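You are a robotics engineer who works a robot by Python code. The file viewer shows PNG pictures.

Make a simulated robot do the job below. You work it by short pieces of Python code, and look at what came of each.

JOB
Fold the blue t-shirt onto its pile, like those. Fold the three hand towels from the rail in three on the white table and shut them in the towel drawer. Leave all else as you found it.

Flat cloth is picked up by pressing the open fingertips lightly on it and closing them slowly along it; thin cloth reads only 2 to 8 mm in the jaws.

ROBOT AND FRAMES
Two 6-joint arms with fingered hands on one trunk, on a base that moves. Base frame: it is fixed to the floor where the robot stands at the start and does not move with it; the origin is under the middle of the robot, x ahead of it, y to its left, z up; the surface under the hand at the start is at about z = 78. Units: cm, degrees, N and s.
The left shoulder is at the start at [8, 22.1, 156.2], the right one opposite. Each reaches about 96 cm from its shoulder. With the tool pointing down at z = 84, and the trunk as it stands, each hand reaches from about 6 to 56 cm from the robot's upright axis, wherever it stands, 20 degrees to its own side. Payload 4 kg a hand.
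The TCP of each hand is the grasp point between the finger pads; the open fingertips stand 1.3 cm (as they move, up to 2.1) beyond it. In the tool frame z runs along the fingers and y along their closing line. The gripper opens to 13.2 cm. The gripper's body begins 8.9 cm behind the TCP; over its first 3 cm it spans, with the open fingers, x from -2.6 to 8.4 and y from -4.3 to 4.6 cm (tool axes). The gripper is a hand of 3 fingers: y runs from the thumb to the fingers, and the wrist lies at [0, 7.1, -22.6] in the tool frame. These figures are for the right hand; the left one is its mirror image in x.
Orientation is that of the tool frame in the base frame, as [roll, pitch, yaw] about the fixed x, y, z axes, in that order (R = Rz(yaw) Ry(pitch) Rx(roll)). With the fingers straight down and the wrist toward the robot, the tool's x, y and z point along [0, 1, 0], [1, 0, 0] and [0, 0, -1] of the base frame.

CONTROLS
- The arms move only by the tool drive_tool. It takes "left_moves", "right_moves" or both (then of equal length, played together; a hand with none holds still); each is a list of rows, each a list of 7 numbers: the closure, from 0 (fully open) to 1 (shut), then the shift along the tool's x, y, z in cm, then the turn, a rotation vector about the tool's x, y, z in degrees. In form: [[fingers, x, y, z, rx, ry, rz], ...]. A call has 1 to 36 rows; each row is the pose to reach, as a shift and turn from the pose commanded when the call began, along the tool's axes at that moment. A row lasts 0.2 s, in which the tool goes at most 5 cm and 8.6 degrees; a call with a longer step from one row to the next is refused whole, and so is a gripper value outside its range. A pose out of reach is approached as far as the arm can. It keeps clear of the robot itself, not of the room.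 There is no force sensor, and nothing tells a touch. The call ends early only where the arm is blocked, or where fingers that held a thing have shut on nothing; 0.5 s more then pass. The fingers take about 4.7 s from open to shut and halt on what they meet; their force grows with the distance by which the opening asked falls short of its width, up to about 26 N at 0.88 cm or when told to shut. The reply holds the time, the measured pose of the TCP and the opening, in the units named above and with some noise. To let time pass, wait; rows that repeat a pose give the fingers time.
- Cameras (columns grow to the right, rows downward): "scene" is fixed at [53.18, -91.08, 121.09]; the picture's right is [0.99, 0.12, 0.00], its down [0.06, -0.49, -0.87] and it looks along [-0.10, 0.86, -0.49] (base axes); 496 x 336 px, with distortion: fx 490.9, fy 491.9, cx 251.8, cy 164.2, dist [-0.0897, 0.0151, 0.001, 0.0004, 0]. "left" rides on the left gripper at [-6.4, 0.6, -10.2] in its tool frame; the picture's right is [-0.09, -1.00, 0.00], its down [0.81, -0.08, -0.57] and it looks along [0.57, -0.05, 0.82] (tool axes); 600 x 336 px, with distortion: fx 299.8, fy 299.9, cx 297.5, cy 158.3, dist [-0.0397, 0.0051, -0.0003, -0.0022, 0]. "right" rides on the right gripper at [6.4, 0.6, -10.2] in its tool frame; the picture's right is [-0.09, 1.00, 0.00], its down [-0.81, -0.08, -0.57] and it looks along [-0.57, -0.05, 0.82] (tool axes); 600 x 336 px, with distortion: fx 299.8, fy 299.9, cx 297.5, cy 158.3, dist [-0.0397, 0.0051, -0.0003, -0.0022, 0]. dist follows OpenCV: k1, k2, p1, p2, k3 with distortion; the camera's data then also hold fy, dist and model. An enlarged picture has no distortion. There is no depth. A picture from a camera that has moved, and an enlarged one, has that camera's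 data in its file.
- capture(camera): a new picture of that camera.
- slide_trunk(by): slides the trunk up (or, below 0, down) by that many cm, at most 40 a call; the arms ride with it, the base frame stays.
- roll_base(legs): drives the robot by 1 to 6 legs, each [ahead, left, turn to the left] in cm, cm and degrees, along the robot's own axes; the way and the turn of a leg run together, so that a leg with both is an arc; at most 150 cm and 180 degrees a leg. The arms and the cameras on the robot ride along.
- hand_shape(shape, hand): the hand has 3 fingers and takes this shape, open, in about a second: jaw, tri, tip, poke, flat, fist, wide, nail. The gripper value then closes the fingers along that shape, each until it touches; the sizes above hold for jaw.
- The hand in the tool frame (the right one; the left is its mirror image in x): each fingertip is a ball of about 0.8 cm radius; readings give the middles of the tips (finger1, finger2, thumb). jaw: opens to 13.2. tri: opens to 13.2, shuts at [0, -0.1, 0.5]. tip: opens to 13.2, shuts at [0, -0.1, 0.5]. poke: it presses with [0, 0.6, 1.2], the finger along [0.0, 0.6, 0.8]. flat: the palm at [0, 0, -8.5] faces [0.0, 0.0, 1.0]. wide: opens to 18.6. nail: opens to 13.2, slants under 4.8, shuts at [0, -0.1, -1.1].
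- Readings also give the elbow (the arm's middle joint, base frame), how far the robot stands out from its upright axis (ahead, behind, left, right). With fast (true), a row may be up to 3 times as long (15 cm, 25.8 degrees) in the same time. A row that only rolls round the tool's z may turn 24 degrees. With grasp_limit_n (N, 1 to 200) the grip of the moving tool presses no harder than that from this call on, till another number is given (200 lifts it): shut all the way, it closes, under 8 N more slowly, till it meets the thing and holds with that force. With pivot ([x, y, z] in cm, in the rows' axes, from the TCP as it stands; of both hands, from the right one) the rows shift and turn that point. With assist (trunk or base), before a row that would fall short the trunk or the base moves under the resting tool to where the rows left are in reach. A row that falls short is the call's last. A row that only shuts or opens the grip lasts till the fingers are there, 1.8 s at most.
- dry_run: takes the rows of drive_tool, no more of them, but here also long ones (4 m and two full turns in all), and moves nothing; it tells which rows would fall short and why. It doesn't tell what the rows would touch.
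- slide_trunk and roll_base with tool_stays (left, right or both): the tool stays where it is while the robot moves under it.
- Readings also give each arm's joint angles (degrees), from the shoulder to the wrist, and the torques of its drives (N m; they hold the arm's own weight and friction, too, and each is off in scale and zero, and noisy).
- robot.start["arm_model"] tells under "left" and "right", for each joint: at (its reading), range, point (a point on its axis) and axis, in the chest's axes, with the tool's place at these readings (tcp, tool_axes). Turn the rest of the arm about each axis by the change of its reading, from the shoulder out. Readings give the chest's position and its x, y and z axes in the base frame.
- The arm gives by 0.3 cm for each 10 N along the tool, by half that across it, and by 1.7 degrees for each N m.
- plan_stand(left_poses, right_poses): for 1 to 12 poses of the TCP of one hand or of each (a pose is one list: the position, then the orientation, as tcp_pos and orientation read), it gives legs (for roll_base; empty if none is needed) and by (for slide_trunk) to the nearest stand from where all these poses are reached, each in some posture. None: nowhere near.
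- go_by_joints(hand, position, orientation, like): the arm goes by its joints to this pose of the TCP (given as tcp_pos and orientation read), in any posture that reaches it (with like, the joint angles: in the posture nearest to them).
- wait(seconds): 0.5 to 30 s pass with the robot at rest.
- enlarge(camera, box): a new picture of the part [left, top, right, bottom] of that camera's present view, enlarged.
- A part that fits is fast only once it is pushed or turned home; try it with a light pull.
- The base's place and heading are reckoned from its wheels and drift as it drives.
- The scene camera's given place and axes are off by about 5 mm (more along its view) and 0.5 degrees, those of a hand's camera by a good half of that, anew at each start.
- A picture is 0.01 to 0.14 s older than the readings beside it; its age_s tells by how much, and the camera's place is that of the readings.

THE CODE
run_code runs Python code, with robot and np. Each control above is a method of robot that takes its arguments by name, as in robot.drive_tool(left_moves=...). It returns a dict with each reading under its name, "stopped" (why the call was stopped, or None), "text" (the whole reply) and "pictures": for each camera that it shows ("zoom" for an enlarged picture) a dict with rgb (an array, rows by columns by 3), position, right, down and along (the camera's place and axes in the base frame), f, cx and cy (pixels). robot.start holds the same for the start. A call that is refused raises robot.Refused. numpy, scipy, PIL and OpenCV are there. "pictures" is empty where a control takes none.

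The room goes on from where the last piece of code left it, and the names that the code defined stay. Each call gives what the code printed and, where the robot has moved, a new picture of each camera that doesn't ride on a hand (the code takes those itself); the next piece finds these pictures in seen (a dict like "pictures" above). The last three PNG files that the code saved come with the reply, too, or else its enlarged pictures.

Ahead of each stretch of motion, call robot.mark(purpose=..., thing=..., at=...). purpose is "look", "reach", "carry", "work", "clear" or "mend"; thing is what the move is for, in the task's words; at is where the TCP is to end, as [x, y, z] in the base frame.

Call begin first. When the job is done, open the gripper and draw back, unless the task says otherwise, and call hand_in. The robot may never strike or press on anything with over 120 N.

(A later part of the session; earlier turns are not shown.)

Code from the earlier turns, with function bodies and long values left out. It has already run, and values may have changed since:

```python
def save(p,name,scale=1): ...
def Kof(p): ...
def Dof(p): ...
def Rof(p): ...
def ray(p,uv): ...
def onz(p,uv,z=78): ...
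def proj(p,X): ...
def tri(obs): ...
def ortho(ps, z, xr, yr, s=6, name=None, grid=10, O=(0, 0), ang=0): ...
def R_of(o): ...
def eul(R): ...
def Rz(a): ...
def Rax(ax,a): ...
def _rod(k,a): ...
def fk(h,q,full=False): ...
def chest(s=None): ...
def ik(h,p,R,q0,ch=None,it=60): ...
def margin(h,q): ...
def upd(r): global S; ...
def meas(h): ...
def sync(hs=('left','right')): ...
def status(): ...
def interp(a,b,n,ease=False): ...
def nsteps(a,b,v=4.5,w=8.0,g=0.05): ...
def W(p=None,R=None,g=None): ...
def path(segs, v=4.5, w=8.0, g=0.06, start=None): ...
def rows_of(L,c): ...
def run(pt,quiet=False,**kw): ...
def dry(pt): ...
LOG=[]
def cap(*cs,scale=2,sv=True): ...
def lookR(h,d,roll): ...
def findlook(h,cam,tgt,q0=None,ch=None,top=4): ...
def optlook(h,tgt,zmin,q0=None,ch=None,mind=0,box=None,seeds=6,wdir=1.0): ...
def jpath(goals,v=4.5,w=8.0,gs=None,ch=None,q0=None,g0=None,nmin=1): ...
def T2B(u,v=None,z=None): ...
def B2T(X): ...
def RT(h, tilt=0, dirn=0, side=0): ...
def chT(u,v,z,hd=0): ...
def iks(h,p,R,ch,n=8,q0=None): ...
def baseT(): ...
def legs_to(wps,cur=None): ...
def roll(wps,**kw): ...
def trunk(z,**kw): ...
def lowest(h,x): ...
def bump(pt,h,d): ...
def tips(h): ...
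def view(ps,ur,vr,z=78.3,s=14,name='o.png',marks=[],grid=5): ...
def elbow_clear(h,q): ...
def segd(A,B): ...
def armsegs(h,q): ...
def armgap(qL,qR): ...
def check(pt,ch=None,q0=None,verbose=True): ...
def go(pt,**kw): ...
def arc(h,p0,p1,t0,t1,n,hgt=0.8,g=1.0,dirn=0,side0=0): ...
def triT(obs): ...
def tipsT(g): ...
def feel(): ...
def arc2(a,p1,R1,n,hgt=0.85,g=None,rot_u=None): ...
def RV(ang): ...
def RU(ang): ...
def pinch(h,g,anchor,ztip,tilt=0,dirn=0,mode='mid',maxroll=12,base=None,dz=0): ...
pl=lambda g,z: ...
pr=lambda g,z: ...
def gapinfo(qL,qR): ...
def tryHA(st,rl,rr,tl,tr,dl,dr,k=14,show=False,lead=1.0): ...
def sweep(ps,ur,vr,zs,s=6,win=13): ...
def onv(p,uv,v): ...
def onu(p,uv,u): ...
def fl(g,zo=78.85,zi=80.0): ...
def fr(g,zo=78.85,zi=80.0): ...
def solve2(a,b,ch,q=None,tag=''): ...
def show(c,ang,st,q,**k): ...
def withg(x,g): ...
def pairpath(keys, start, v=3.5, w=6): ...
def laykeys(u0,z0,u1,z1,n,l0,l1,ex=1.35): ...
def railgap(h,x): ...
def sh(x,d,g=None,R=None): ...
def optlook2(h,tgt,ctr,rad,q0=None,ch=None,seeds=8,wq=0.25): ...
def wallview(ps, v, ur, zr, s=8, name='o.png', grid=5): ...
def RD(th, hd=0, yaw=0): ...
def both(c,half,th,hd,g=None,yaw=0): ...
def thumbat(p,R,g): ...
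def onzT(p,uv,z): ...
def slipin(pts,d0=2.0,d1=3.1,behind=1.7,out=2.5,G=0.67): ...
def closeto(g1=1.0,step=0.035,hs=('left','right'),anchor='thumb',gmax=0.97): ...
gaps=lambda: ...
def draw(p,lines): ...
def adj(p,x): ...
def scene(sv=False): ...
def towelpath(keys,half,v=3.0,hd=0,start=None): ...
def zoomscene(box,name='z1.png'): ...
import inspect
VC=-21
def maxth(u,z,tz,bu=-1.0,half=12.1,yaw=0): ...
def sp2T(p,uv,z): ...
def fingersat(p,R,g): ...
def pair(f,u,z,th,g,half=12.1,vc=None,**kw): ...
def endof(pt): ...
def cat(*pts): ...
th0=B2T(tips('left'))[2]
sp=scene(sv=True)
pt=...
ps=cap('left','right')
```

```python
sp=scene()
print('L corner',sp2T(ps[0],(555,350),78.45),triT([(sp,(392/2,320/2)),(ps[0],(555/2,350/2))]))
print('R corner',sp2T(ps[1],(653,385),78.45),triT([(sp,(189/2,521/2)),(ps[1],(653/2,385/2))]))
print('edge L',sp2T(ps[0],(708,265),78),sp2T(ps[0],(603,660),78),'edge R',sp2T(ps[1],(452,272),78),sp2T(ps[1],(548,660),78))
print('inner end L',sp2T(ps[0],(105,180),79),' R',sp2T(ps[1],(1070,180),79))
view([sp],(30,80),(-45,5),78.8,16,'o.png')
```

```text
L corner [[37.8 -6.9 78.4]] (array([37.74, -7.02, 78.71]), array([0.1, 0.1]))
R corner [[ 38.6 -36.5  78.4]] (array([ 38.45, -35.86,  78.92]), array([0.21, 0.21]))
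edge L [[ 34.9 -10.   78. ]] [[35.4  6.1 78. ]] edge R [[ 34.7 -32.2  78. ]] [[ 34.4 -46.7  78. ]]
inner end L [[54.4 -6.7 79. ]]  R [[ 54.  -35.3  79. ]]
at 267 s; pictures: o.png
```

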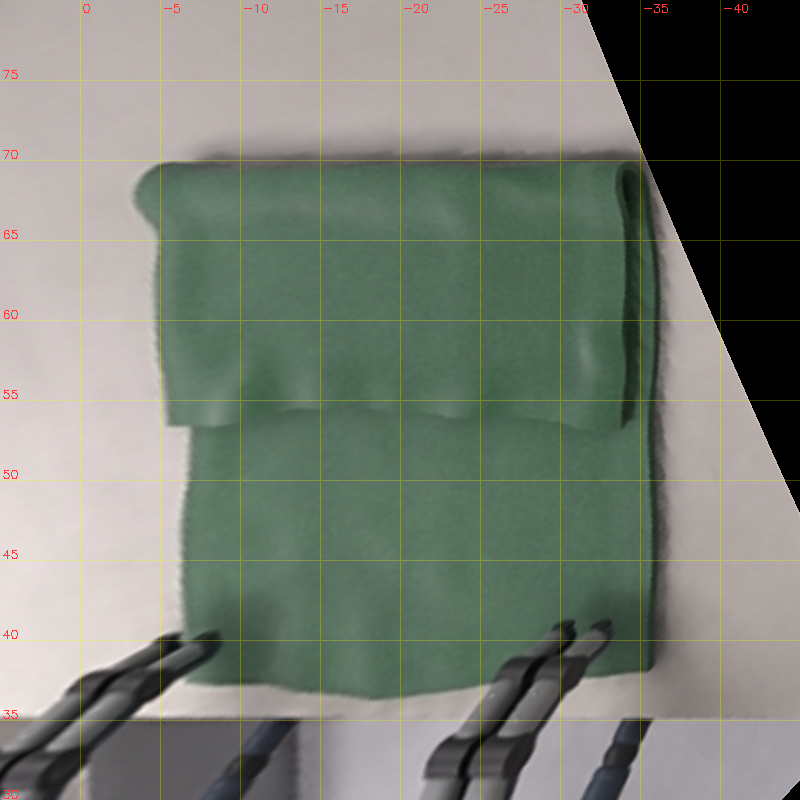

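```python
VC=-21.4
robot.mark(purpose='work',thing='green hand towel',at=T2B(32.6,VC,76.5).tolist())
pt=path([pair(fingersat,(42.0,42.6),79.05,152,0.34,v=1.0,n=2)])
go(pt,quiet=True);feel()
pt=path([pair(fingersat,35.4,79.0,138,0.53,v=1.0)])
check(pt)
go(pt);feel()
ps=cap('left','right')
```

```text
left tips [[41.86, -10.52, 79.26], [41.84, -8.04, 79.15], [32.69, -9.29, 74.39]] cmd-meas z -0.13 tq [0.07, 4.71, 0.54, 6.3, 0.13, 0.09, -0.15] ft [[-1.17, 5.17, 0.41], [1.31, 5.1, 0.5], [0.04, -5.22, 0.37]] gap 8.72
right tips [[42.4, -32.36, 79.19], [42.5, -34.73, 79.19], [33.3, -33.57, 74.37]] cmd-meas z -0.14 tq [-0.17, 2.51, 0.18, 5.77, -0.08, -0.01, 0.12] ft [[1.21, 5.11, 0.47], [-1.16, 5.2, 0.52], [0.0, -5.19, 0.42]] gap 8.68
left rows 6 err 0.00 margin 29 maxstep 3 column 15.1 lowest joint z 98 end q [-34. -25.   0.  96.  -1. -69.  35.] bad []
right rows 6 err 0.00 margin 29 maxstep 4 column 14.4 lowest joint z 98 end q [-31. -26.   0.  96.  -1. -69.  31.] bad []
arm gap 6.4
t 269.3 stopped None base [-7.09, -19.87, -17.3] chest z 148.5
  left [27.92, -18.34, 76.86] [138.3, 0.2, 73.1] gap 6.35 q [-34.6, -25.6, 0.0, 96.8, -0.9, -69.6, 35.3] cmd-meas [ 0.09  0.05 -0.13]
  right [20.8, -41.43, 76.83] [138.1, -0.2, 72.8] gap 6.29 q [-32.2, -26.3, 0.0, 97.1, -0.9, -69.0, 32.4] cmd-meas [ 0.14 -0.   -0.1 ]
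left tips [[35.4, -10.58, 79.16], [35.51, -8.2, 79.24], [29.34, -9.35, 73.93]] cmd-meas z -0.13 tq [0.07, -0.5, 1.03, 6.11, 0.2, -0.16, -0.3] ft [[-1.22, 4.02, 0.51], [1.16, 4.16, 0.51], [0.04, -3.98, 0.38]] gap 6.35
right tips [[35.31, -32.34, 79.15], [35.36, -34.72, 79.15], [29.23, -33.43, 73.87]] cmd-meas z -0.10 tq [-0.53, -2.59, -0.16, 5.87, 0.22, -0.17, 0.02] ft [[1.22, 4.01, 0.48], [-1.16, 4.05, 0.51], [0.09, -4.04, 0.35]] gap 6.29
pic 104 left [ 20.01 -22.65  84.84] [ 0.65  0.4  -0.65]
pic 105 right [ 16.63 -33.53  84.78] [ 0.32 -0.69 -0.65]
at 269 s; pictures: scene, left.png, right.png
```

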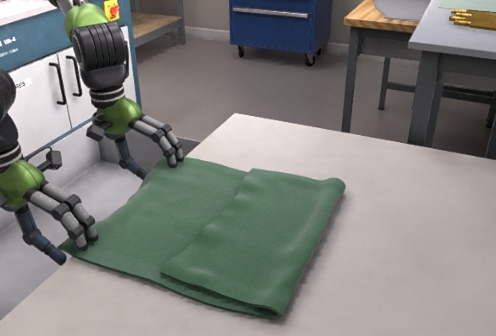

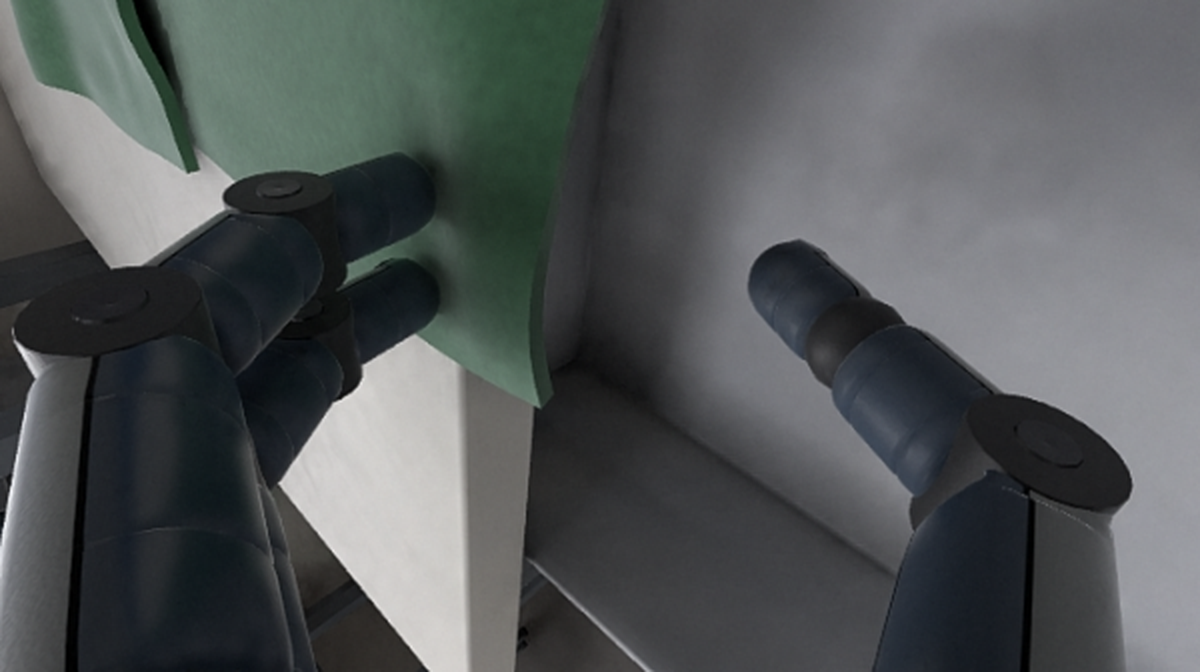

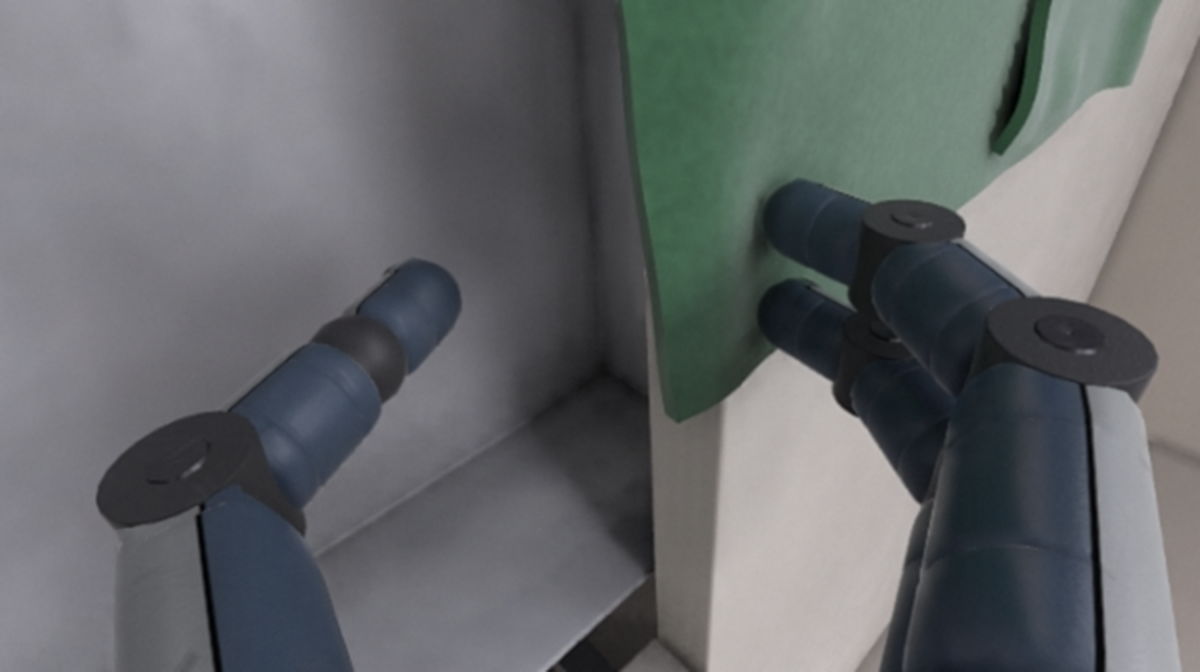

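```python
sp=scene();z=zoomscene([40,140,200,300])
print('L',sp2T(ps[0],(542,405),78.2),sp2T(ps[0],(542,405),77.5),'R',sp2T(ps[1],(678,420),78.2),sp2T(ps[1],(678,420),77.5))
print('inner end L',sp2T(ps[0],(192,172),79),' R',sp2T(ps[1],(998,153),79))
view([sp],(25,75),(-45,5),78.6,16,'o.png')
```

```text
L [[32.  -7.1 78.2]] [[32.7 -6.2 77.5]] R [[ 32.8 -37.   78.2]] [[ 33.6 -38.   77.5]]
inner end L [[48.4 -7.  79. ]]  R [[ 48.1 -35.3  79. ]]
at 269 s; pictures: z1.png, o.png
```

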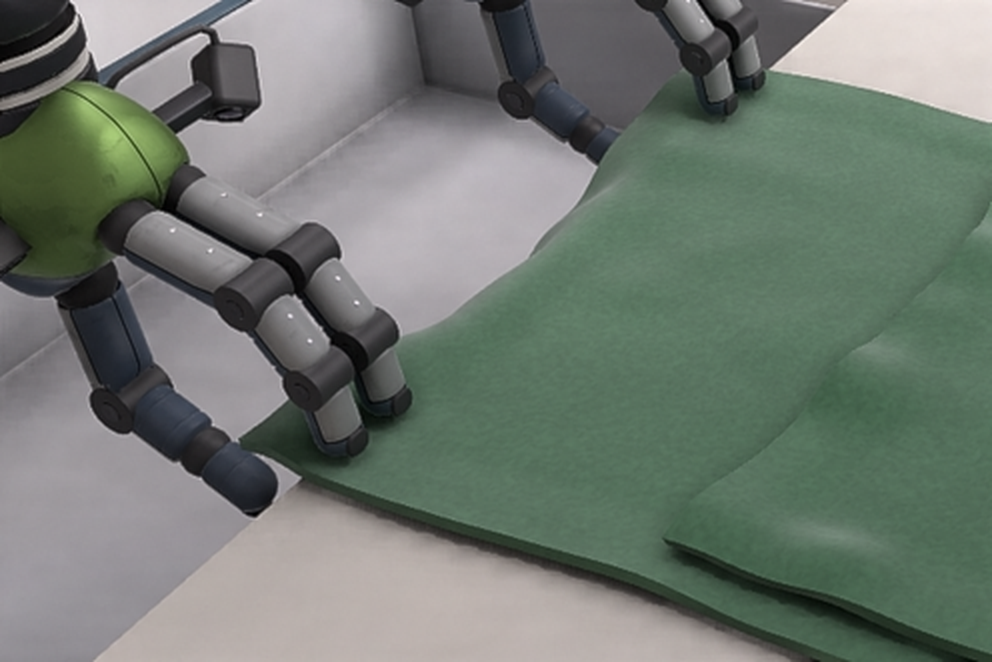

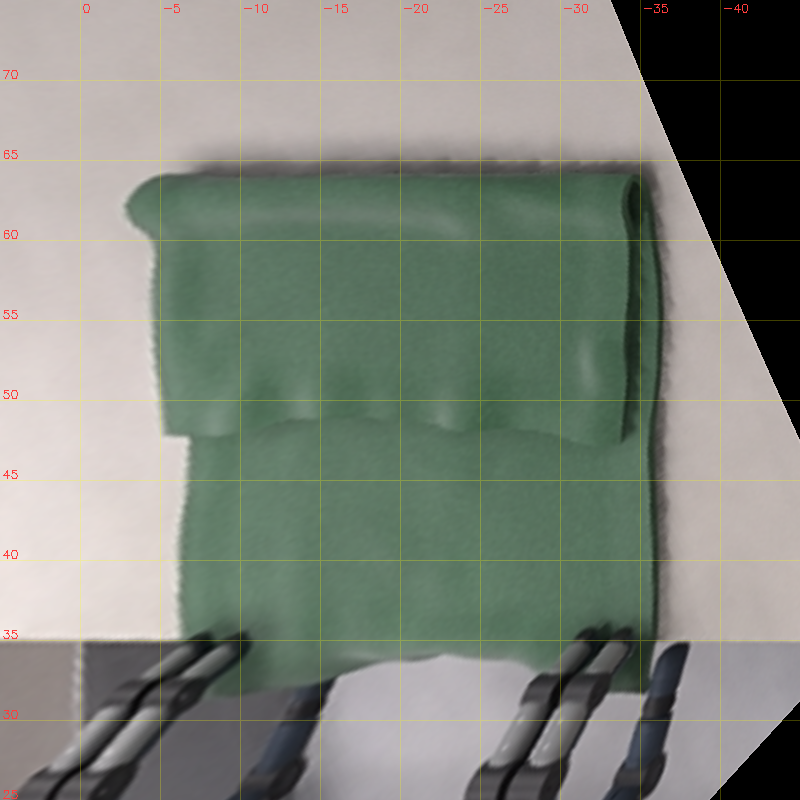

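```python
robot.mark(purpose='reach',thing='green hand towel',at=T2B(33.8,VC,79.1).tolist())
pt=path([pair(fingersat,35.0,79.02,130,0.81),pair(fingersat,34.65,79.08,130,0.93),pair(fingersat,34.5,79.35,130,1.0,n=3)],g=0.036)
go(pt);feel()
ps=cap('left','right')
```

```text
t 273.1 stopped None base [-7.09, -19.87, -17.3] chest z 148.5
  left [29.31, -18.69, 79.11] [130.1, -0.1, 73.2] gap 0.0 q [-37.5, -27.7, 0.0, 99.1, -6.8, -63.7, 40.6] cmd-meas [ 0.09 -0.02 -0.07]
  right [22.14, -41.85, 79.09] [130.0, 0.0, 72.9] gap 1.04 q [-35.1, -28.4, 0.0, 99.4, -6.4, -62.9, 37.4] cmd-meas [ 0.18 -0.01 -0.05]
left tips [[34.29, -10.49, 79.0], [34.24, -8.09, 79.08], [33.56, -9.33, 78.44]] cmd-meas z -0.07 tq [0.46, -0.15, 0.97, 6.99, -0.26, 0.34, -0.26] ft [[-1.19, 0.43, 0.68], [1.21, 0.46, 0.6], [-0.03, -0.47, 0.48]] gap 0.0
right tips [[34.2, -32.32, 79.68], [34.26, -34.83, 79.53], [33.17, -33.56, 79.08]] cmd-meas z -0.05 tq [-0.74, -2.41, 0.17, 6.37, -0.24, 0.11, 0.17] ft [[1.23, 0.96, 0.23], [-1.28, 0.88, 0.37], [-0.01, -0.16, -0.18]] gap 1.04
pic 106 left [ 20.36 -22.72  86.1 ] [ 0.73  0.38 -0.57]
pic 107 right [ 16.95 -33.6   86.04] [ 0.4  -0.72 -0.57]
at 274 s; pictures: scene, left.png, right.png
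```

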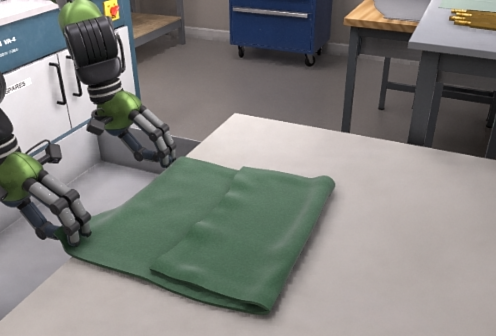

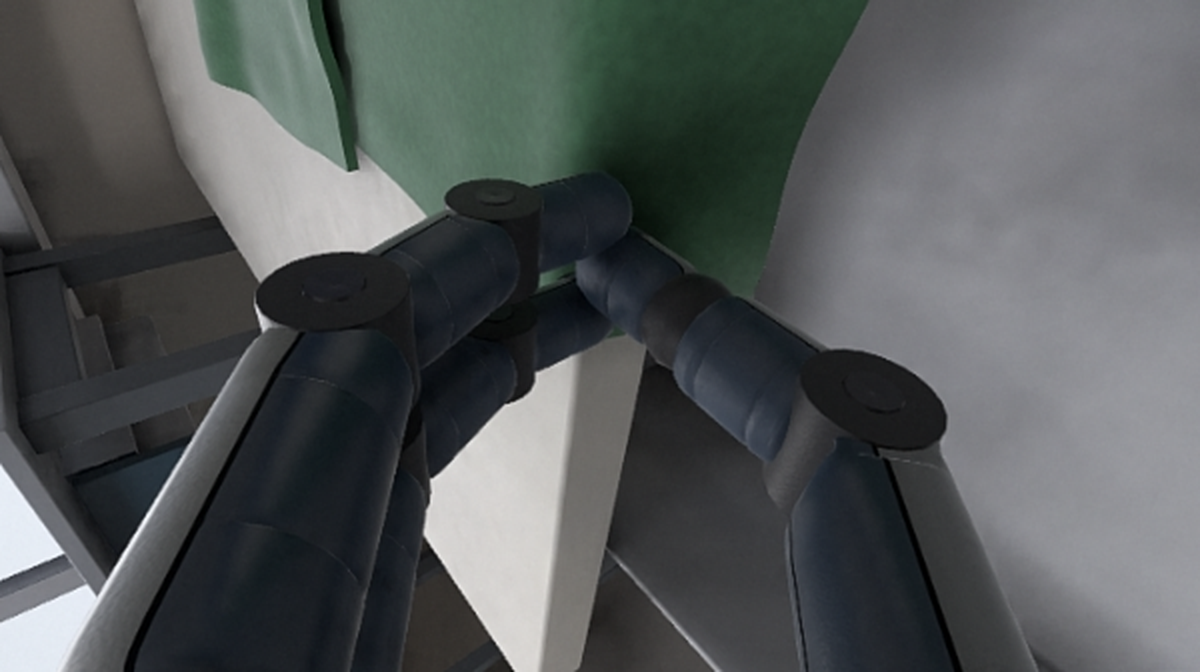

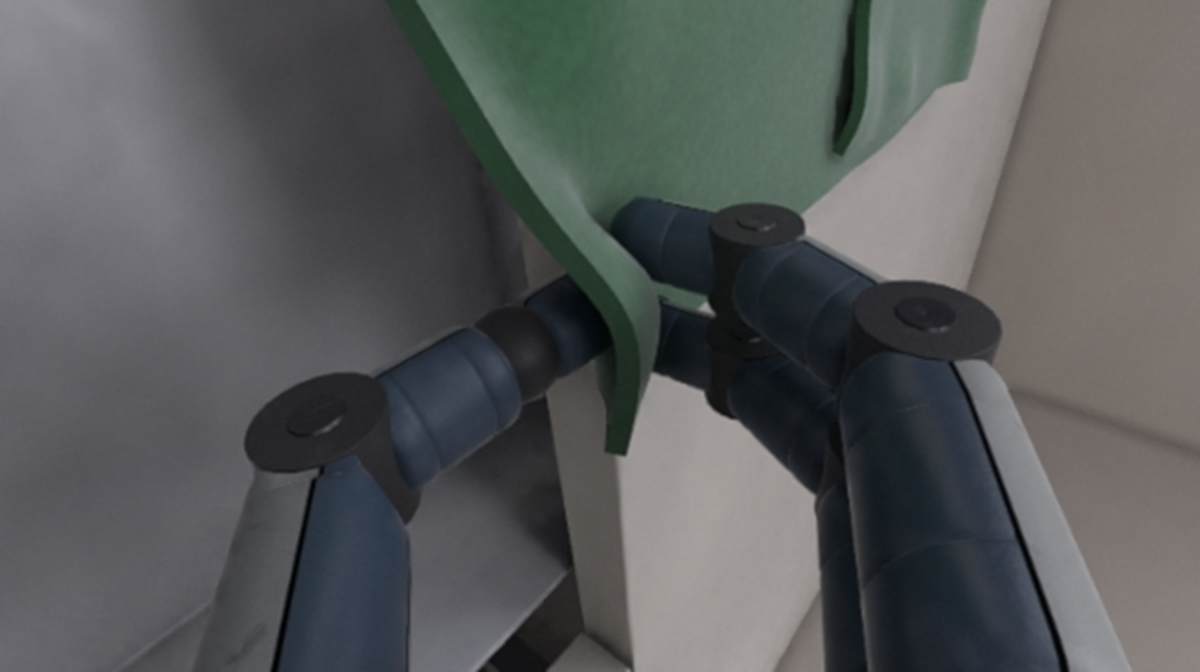

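```python
z=zoomscene([40,130,200,280]);z2=zoomscene([110,120,200,200],'z2.png')
sp=scene();view([sp],(25,75),(-45,5),78.6,16,'o.png')
```

```text
at 277 s; pictures: z1.png, z2.png, o.png
```

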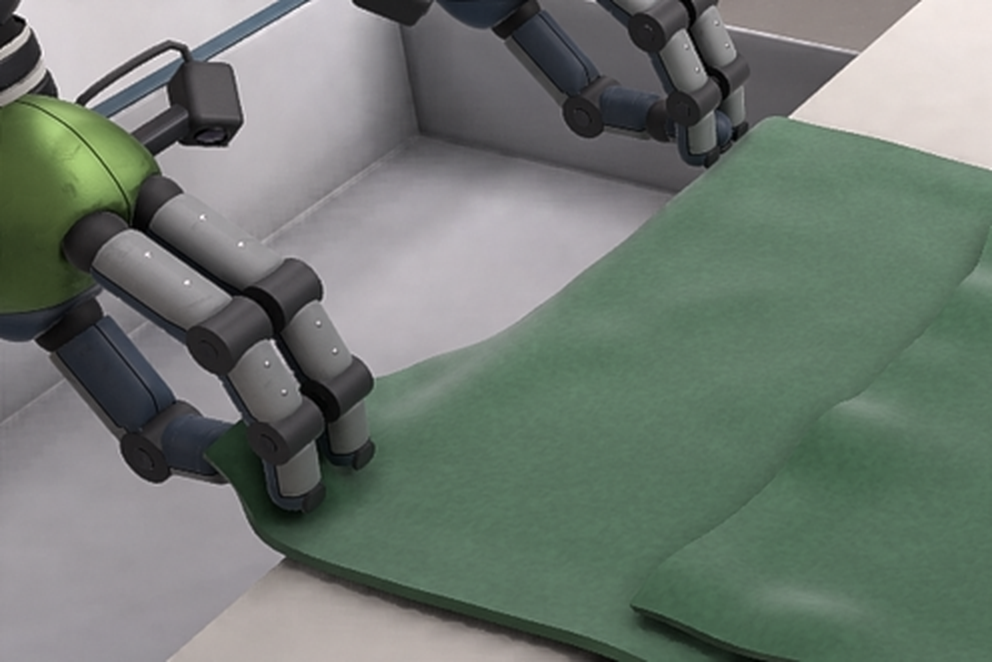

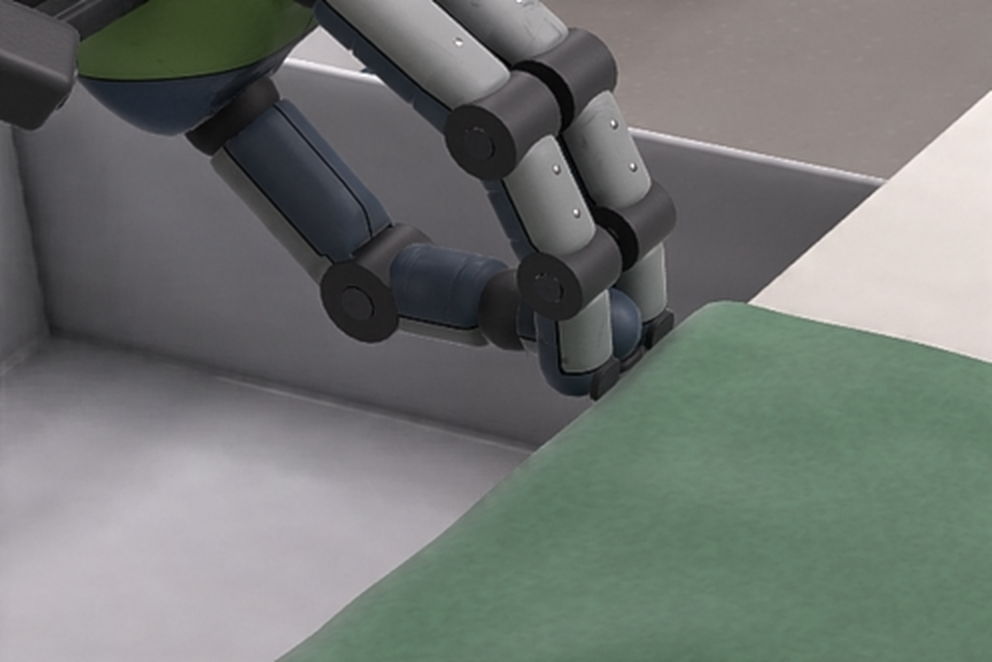

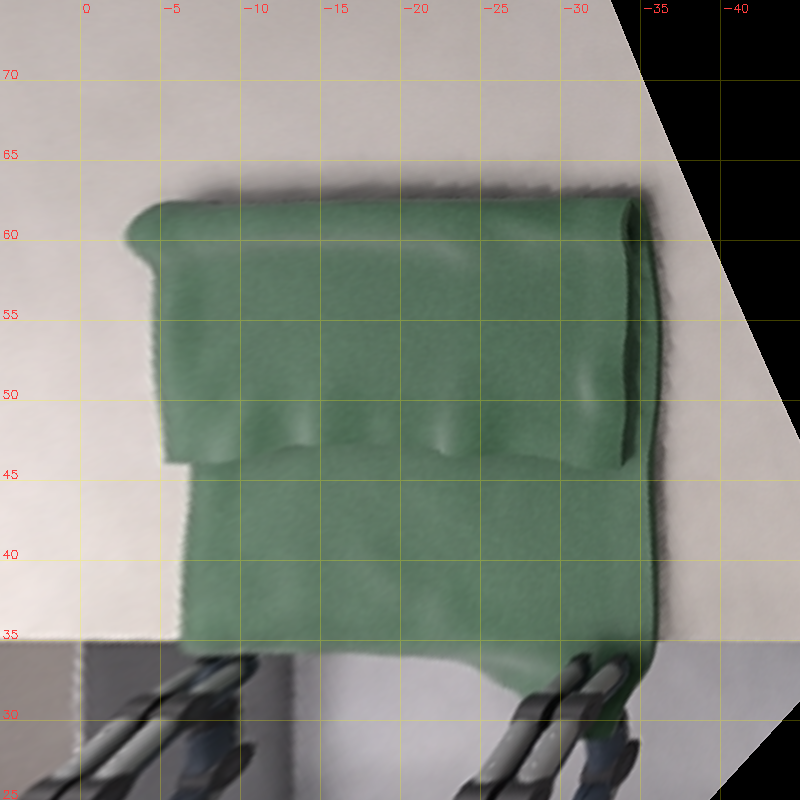

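```python
ps=cap('left','right');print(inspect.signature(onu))
for uv in [(757,292),(790,160),(850,30)]:
    print(uv,[np.round(onu(ps[0],np.array(uv)/2,u),1).tolist() for u in (32,33,34)])
z=robot.enlarge(camera='left',box=[260,90,440,230])['pictures']['zoom'];save(z,'z1.png',2)
```

```text
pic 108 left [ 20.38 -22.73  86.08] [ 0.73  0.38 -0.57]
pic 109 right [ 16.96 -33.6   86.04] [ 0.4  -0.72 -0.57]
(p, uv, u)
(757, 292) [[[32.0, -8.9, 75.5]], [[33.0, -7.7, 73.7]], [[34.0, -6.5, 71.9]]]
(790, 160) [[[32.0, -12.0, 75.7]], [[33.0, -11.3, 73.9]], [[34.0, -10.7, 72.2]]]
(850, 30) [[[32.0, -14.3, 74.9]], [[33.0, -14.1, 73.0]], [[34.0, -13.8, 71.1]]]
at 280 s; pictures: left.png, right.png, z1.png
```

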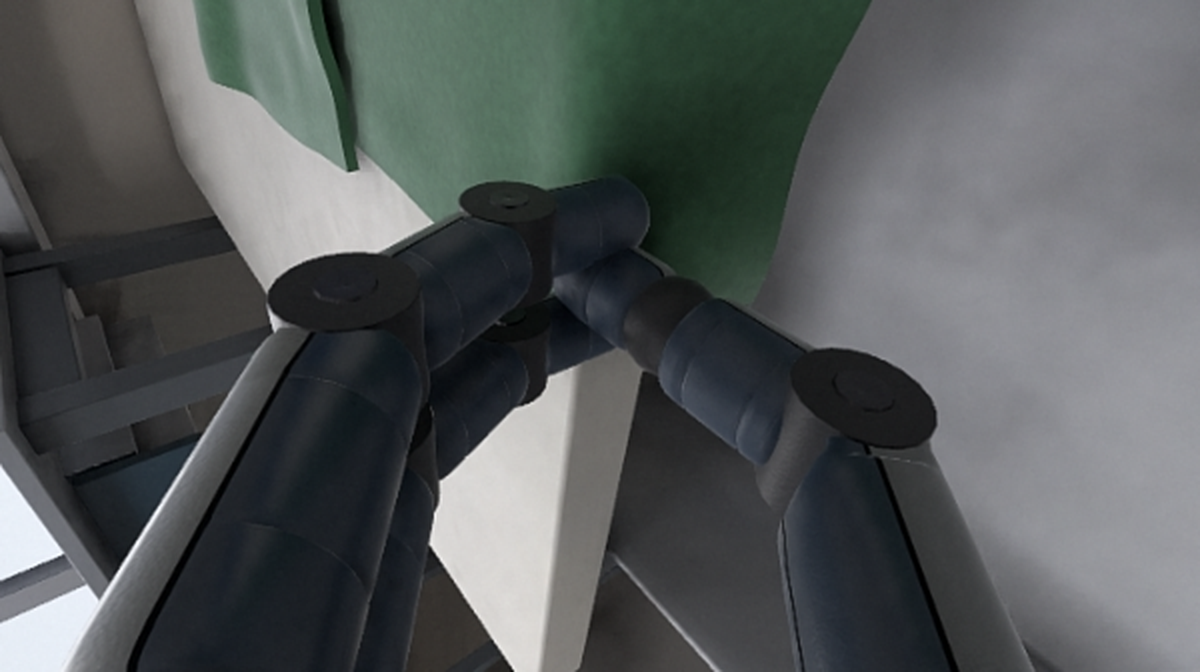

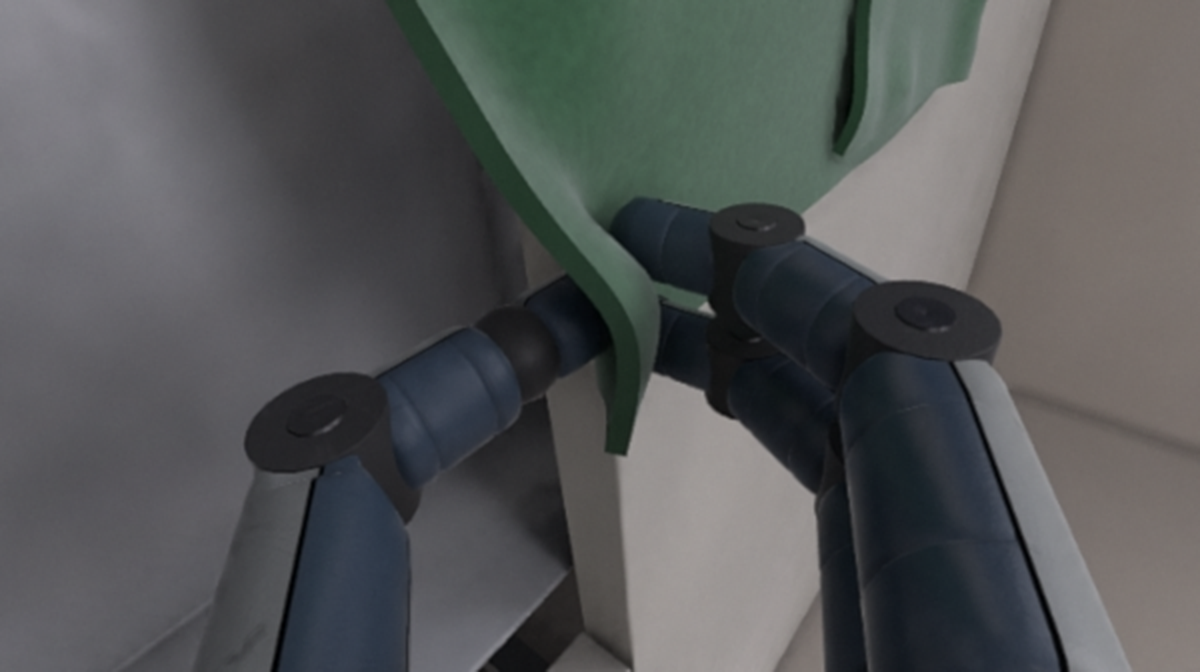

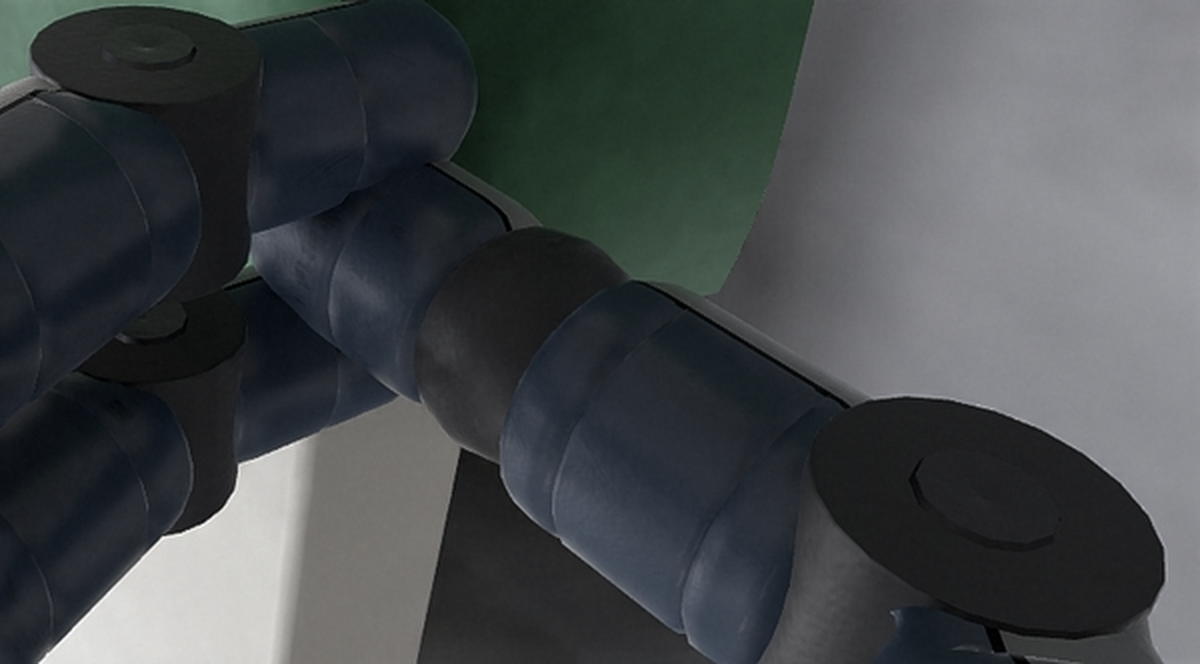

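```python
robot.mark(purpose='mend',thing='green hand towel',at=T2B(34.5,-9.6,76).tolist())
vl=-9.6
def L1(u,z,th,g,**k): return dict({'left':thumbat((u,vl,z),RD(th),g)},**k)
pt=path([L1(30.5,76.5,120,0.8),L1(30.5,71.4,100,0.5),L1(34.6,71.3,95,0.44,n=3)],g=0.06)
check(pt)
go(pt);feel()
ps=cap('left')
```

```text
left rows 12 err 0.01 margin 32 maxstep 10 column 16.4 lowest joint z 85 end q [-62. -20.   0.  64. -67. -43. 113.] bad []
t 283.8 stopped None base [-7.09, -19.87, -17.3] chest z 148.5
  left [30.18, -19.35, 75.96] [95.0, 0.1, 73.0] gap 7.39 q [-63.3, -19.9, 0.0, 64.6, -66.7, -43.6, 114.2] cmd-meas [ 0.13  0.04 -0.08]
  right [22.16, -41.84, 79.09] [130.0, 0.0, 72.9] gap 1.04 q [-35.1, -28.4, 0.0, 99.4, -6.4, -62.9, 37.4] cmd-meas [ 0.16 -0.02 -0.05]
left tips [[35.54, -10.9, 80.4], [35.49, -8.5, 80.28], [34.62, -9.77, 71.5]] cmd-meas z -0.08 tq [0.44, 1.34, 1.07, 3.94, -0.44, -0.18, -0.24] ft [[-1.23, 4.51, 0.63], [1.17, 4.39, 0.59], [-0.08, -4.43, 0.49]] gap 7.39
right tips [[34.22, -32.3, 79.68], [34.27, -34.81, 79.53], [33.18, -33.54, 79.08]] cmd-meas z -0.05 tq [-0.34, -2.34, 0.15, 5.93, -0.17, 0.1, 0.11] ft [[1.23, 0.96, 0.23], [-1.28, 0.88, 0.37], [-0.01, -0.16, -0.18]] gap 1.04
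pic 110 left [ 18.67 -22.58  77.43] [ 0.94  0.31 -0.13]
at 284 s; pictures: scene, left.png
```

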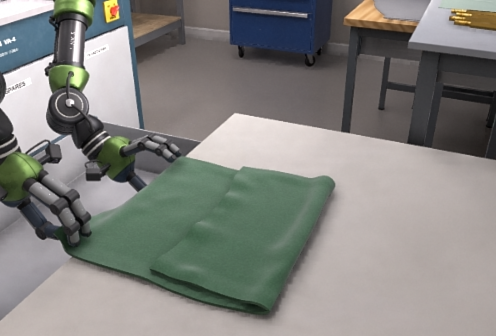

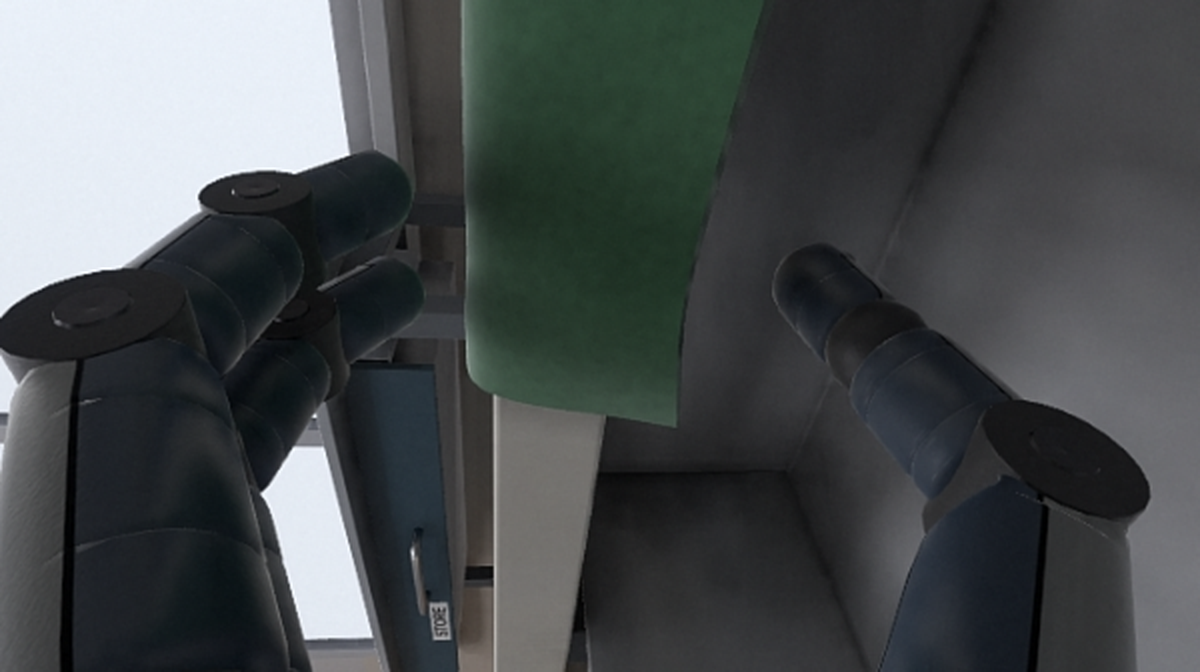

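```python
print(triT([(LOG[108][1],(260+720/1200*180,90+294/664*140)),(LOG[110][1],(338,213))]))
print([np.round(onu(ps[0],np.array((692,280))/2,u),1).tolist() for u in (32.5,33,33.5,34)])
```

```text
(array([33.26, -7.2 , 74.06]), array([0.07, 0.07]))
[[[32.5, -11.2, 74.7]], [[33.0, -10.9, 74.5]], [[33.5, -10.6, 74.3]], [[34.0, -10.3, 74.1]]]
at 284 s; pictures: none, as the robot has not moved
```

```python
pt=path([L1(35.0,73.0,90,0.5),L1(34.7,74.15,88,0.56),L1(33.65,74.9,88,0.6),L1(33.4,76.2,92,0.68),L1(33.0,77.6,104,0.76)],g=0.05,v=1.0)
check(pt)
go(pt);feel()
ps=cap('left')
```

```text
left rows 10 err 0.02 margin 35 maxstep 14 column 16.8 lowest joint z 84 end q [-61. -28.   0.  86. -44. -48.  88.] bad []
t 286.5 stopped None base [-7.09, -19.87, -17.3] chest z 148.5
  left [28.85, -18.92, 80.08] [104.0, 0.3, 72.6] gap 3.04 q [-61.6, -28.9, 0.0, 86.7, -44.0, -47.9, 89.3] cmd-meas [ 0.12  0.02 -0.01]
  right [22.16, -41.84, 79.09] [130.0, 0.0, 72.9] gap 1.04 q [-35.1, -28.4, 0.0, 99.4, -6.4, -62.9, 37.4] cmd-meas [ 0.16 -0.02 -0.05]
left tips [[34.1, -10.85, 82.19], [34.22, -8.46, 82.16], [32.97, -9.63, 77.67]] cmd-meas z -0.01 tq [1.33, -1.89, 1.04, 6.61, -0.36, 0.21, -0.27] ft [[-1.2, 2.28, 0.45], [1.2, 2.29, 0.55], [0.04, -2.37, 0.44]] gap 3.04
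right tips [[34.22, -32.3, 79.68], [34.27, -34.81, 79.53], [33.18, -33.54, 79.08]] cmd-meas z -0.05 tq [-0.57, -2.41, 0.24, 6.32, -0.09, 0.06, 0.08] ft [[1.23, 0.96, 0.23], [-1.28, 0.88, 0.37], [-0.01, -0.16, -0.18]] gap 1.04
pic 111 left [ 17.67 -22.2   83.15] [ 0.92  0.31 -0.25]
at 286 s; pictures: scene, left.png
```

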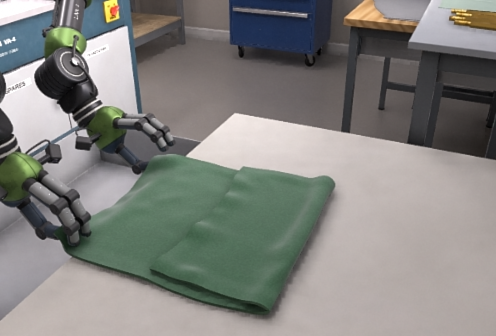

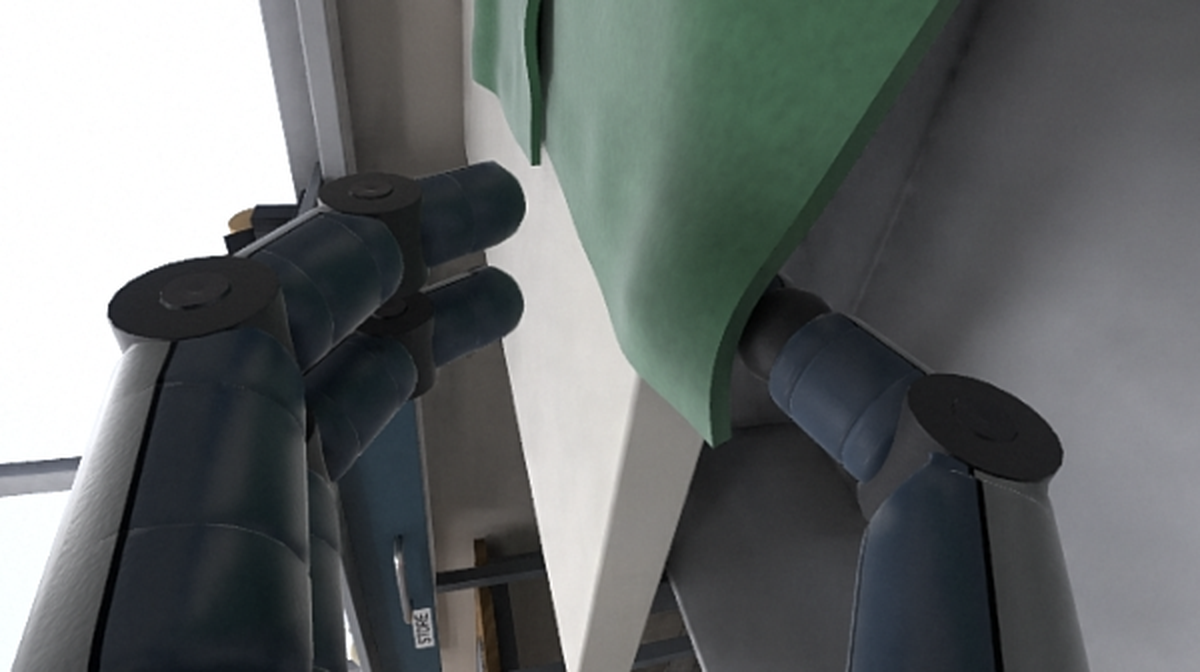

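```python
pt=path([L1(33.3,78.3,112,0.9),L1(33.3,78.4,115,1.0,n=3)],g=0.035)
go(pt);feel()
ps=cap('left')
sp=scene();view([sp],(25,75),(-45,5),78.6,16,'o.png')
```

```text
t 288.5 stopped None base [-7.09, -19.87, -17.3] chest z 148.5
  left [28.92, -18.99, 79.4] [114.9, 0.3, 72.8] gap 0.0 q [-51.4, -29.6, 0.0, 93.0, -25.6, -49.8, 65.9] cmd-meas [ 0.15  0.07 -0.06]
  right [22.16, -41.84, 79.09] [130.0, 0.0, 72.9] gap 1.04 q [-35.1, -28.4, 0.0, 99.4, -6.4, -62.9, 37.4] cmd-meas [ 0.16 -0.02 -0.05]
left tips [[34.17, -10.9, 79.76], [34.14, -8.5, 79.57], [33.27, -9.77, 78.02]] cmd-meas z -0.06 tq [0.76, 0.23, 0.65, 6.78, -0.28, 0.24, -0.2] ft [[-1.19, 0.73, 0.73], [1.21, 0.55, 0.77], [-0.06, -1.23, 0.64]] gap 0.0
right tips [[34.22, -32.3, 79.68], [34.27, -34.81, 79.53], [33.18, -33.54, 79.08]] cmd-meas z -0.05 tq [-0.32, -2.14, -0.09, 6.5, -0.17, 0.04, 0.13] ft [[1.23, 0.96, 0.23], [-1.28, 0.88, 0.37], [-0.01, -0.16, -0.18]] gap 1.04
pic 112 left [ 18.46 -22.47  84.24] [ 0.86  0.33 -0.4 ]
at 289 s; pictures: scene, left.png, o.png
```

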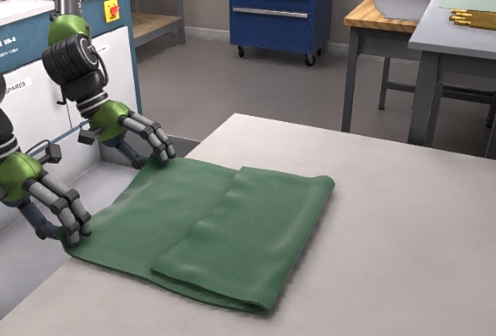

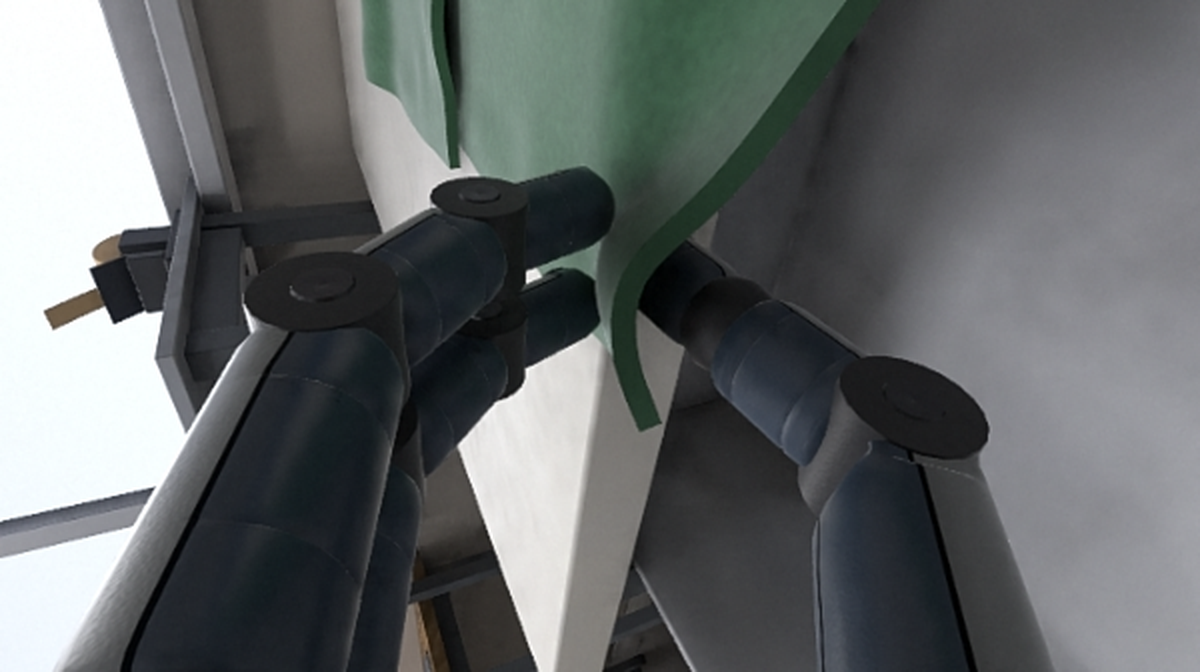

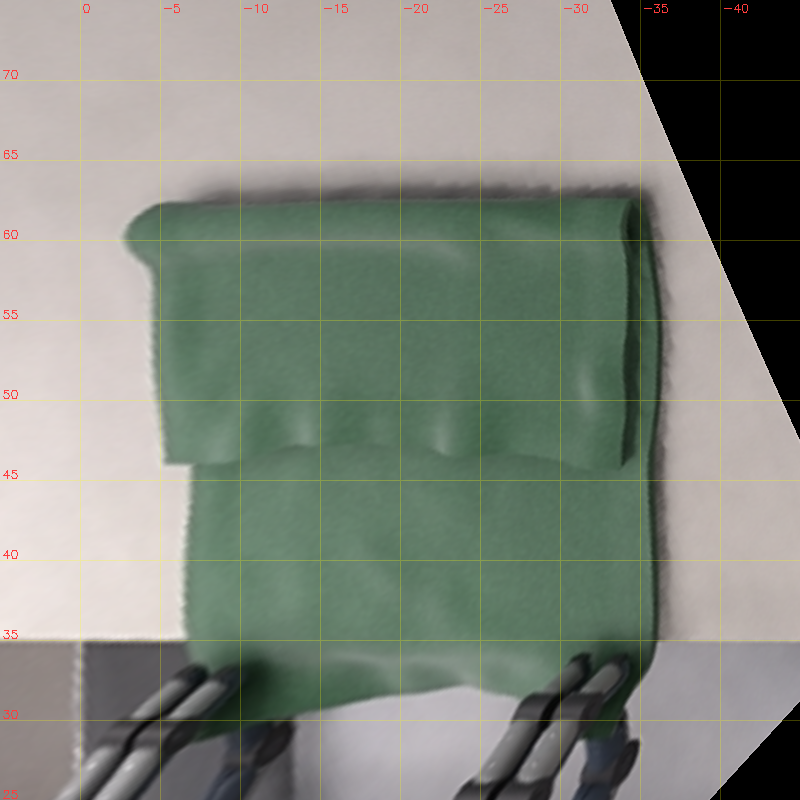

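```python
r=robot.capture(camera='left');print(r['text'][:900]);save(r['pictures']['left'],'left.png',2)
keys=[(34.8,83,130),(39,86.8,138),(45,88.4,147),(51.5,86.8,157),(55.5,84,166),(56.8,81.8,171)]
segs=[both((k[0],-21.55,k[1]),12.05,k[2],0) for k in keys]
pt=path(segs,v=2.0,w=6)
check(pt)
```

```text
taken
left rows 19 err 0.01 margin 5 maxstep 13 column 14.9 lowest joint z 98 end q [ -11.   31.    0.   42.    6. -104.   11.] bad []
right rows 19 err 0.01 margin 5 maxstep 11 column 14.2 lowest joint z 100 end q [ -10.   31.    0.   42.    5. -104.   10.] bad []
arm gap 6.3
at 289 s; pictures: left.png
```

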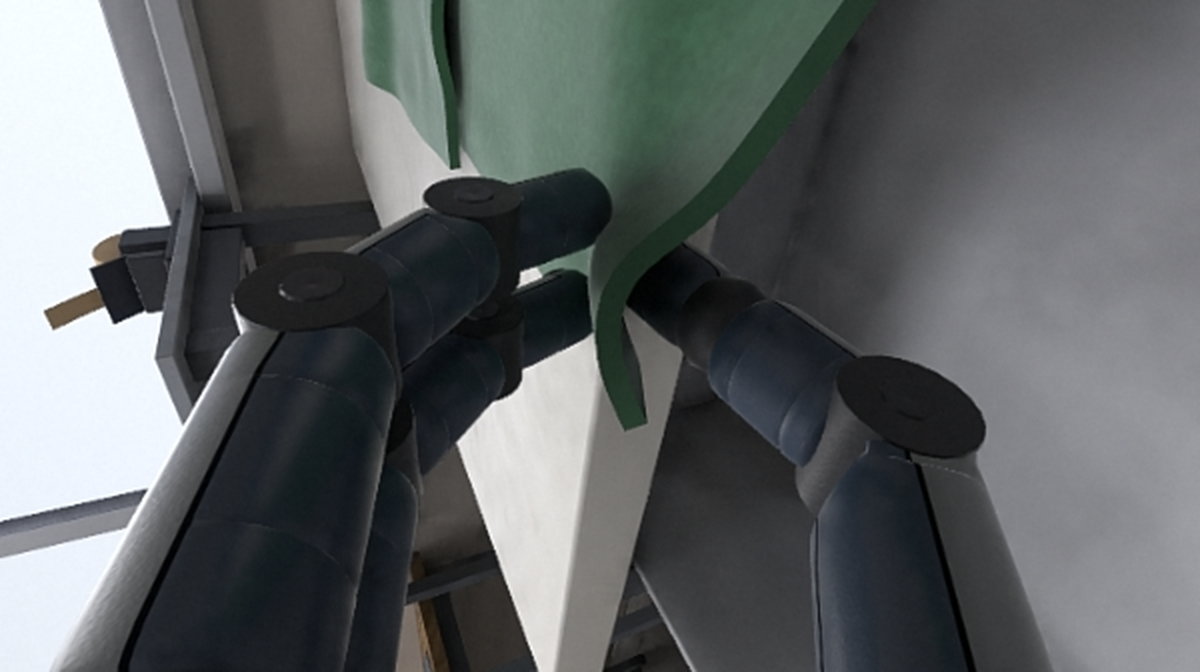

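```python
robot.mark(purpose='work',thing='green hand towel',at=T2B(56.2,-21.5,81.8).tolist())
keys=[(35.0,83,130),(39,86.6,138),(45,88.2,147),(51.3,86.6,157),(55.0,84,166),(56.2,81.9,171)]
pt=path([both((k[0],-21.5,k[1]),12.05,k[2],0) for k in keys],v=2.0,w=6)
go(pt);feel()
ps=cap('left','right');z=zoomscene([120,130,370,336])
```

```text
t 293.3 stopped None base [-7.09, -19.87, -17.3] chest z 148.5
  left [50.92, -25.55, 81.88] [171.0, -0.1, 72.8] gap 0.0 q [-11.4, 27.7, 0.0, 49.0, 6.1, -106.9, 11.7] cmd-meas [0.06 0.08 0.02]
  right [43.84, -48.51, 81.93] [171.0, -0.2, 73.2] gap 1.01 q [-10.5, 27.4, 0.0, 49.5, 5.5, -107.3, 10.1] cmd-meas [ 0.1  -0.01 -0.03]
left tips [[56.64, -10.74, 81.45], [56.83, -8.39, 81.41], [55.11, -9.58, 81.19]] cmd-meas z 0.02 tq [0.2, 18.44, 1.09, 5.38, 0.06, -0.34, -0.27] ft [[-1.19, 0.41, 0.5], [1.16, 0.58, 0.57], [-0.04, -1.15, 0.52]] gap 0.0
right tips [[57.1, -32.37, 81.74], [57.04, -34.85, 81.7], [55.91, -33.6, 82.02]] cmd-meas z -0.03 tq [-0.77, 16.01, 0.19, 5.71, 0.09, -0.32, 0.16] ft [[1.2, 0.95, 0.35], [-1.28, 0.88, 0.37], [-0.03, -0.18, -0.12]] gap 1.01
pic 113 left [ 48.03 -31.43  92.01] [ 0.24  0.53 -0.82]
pic 114 right [ 44.68 -42.16  92.05] [-0.09 -0.57 -0.82]
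at 294 s; pictures: scene, left.png, right.png, z1.png
```

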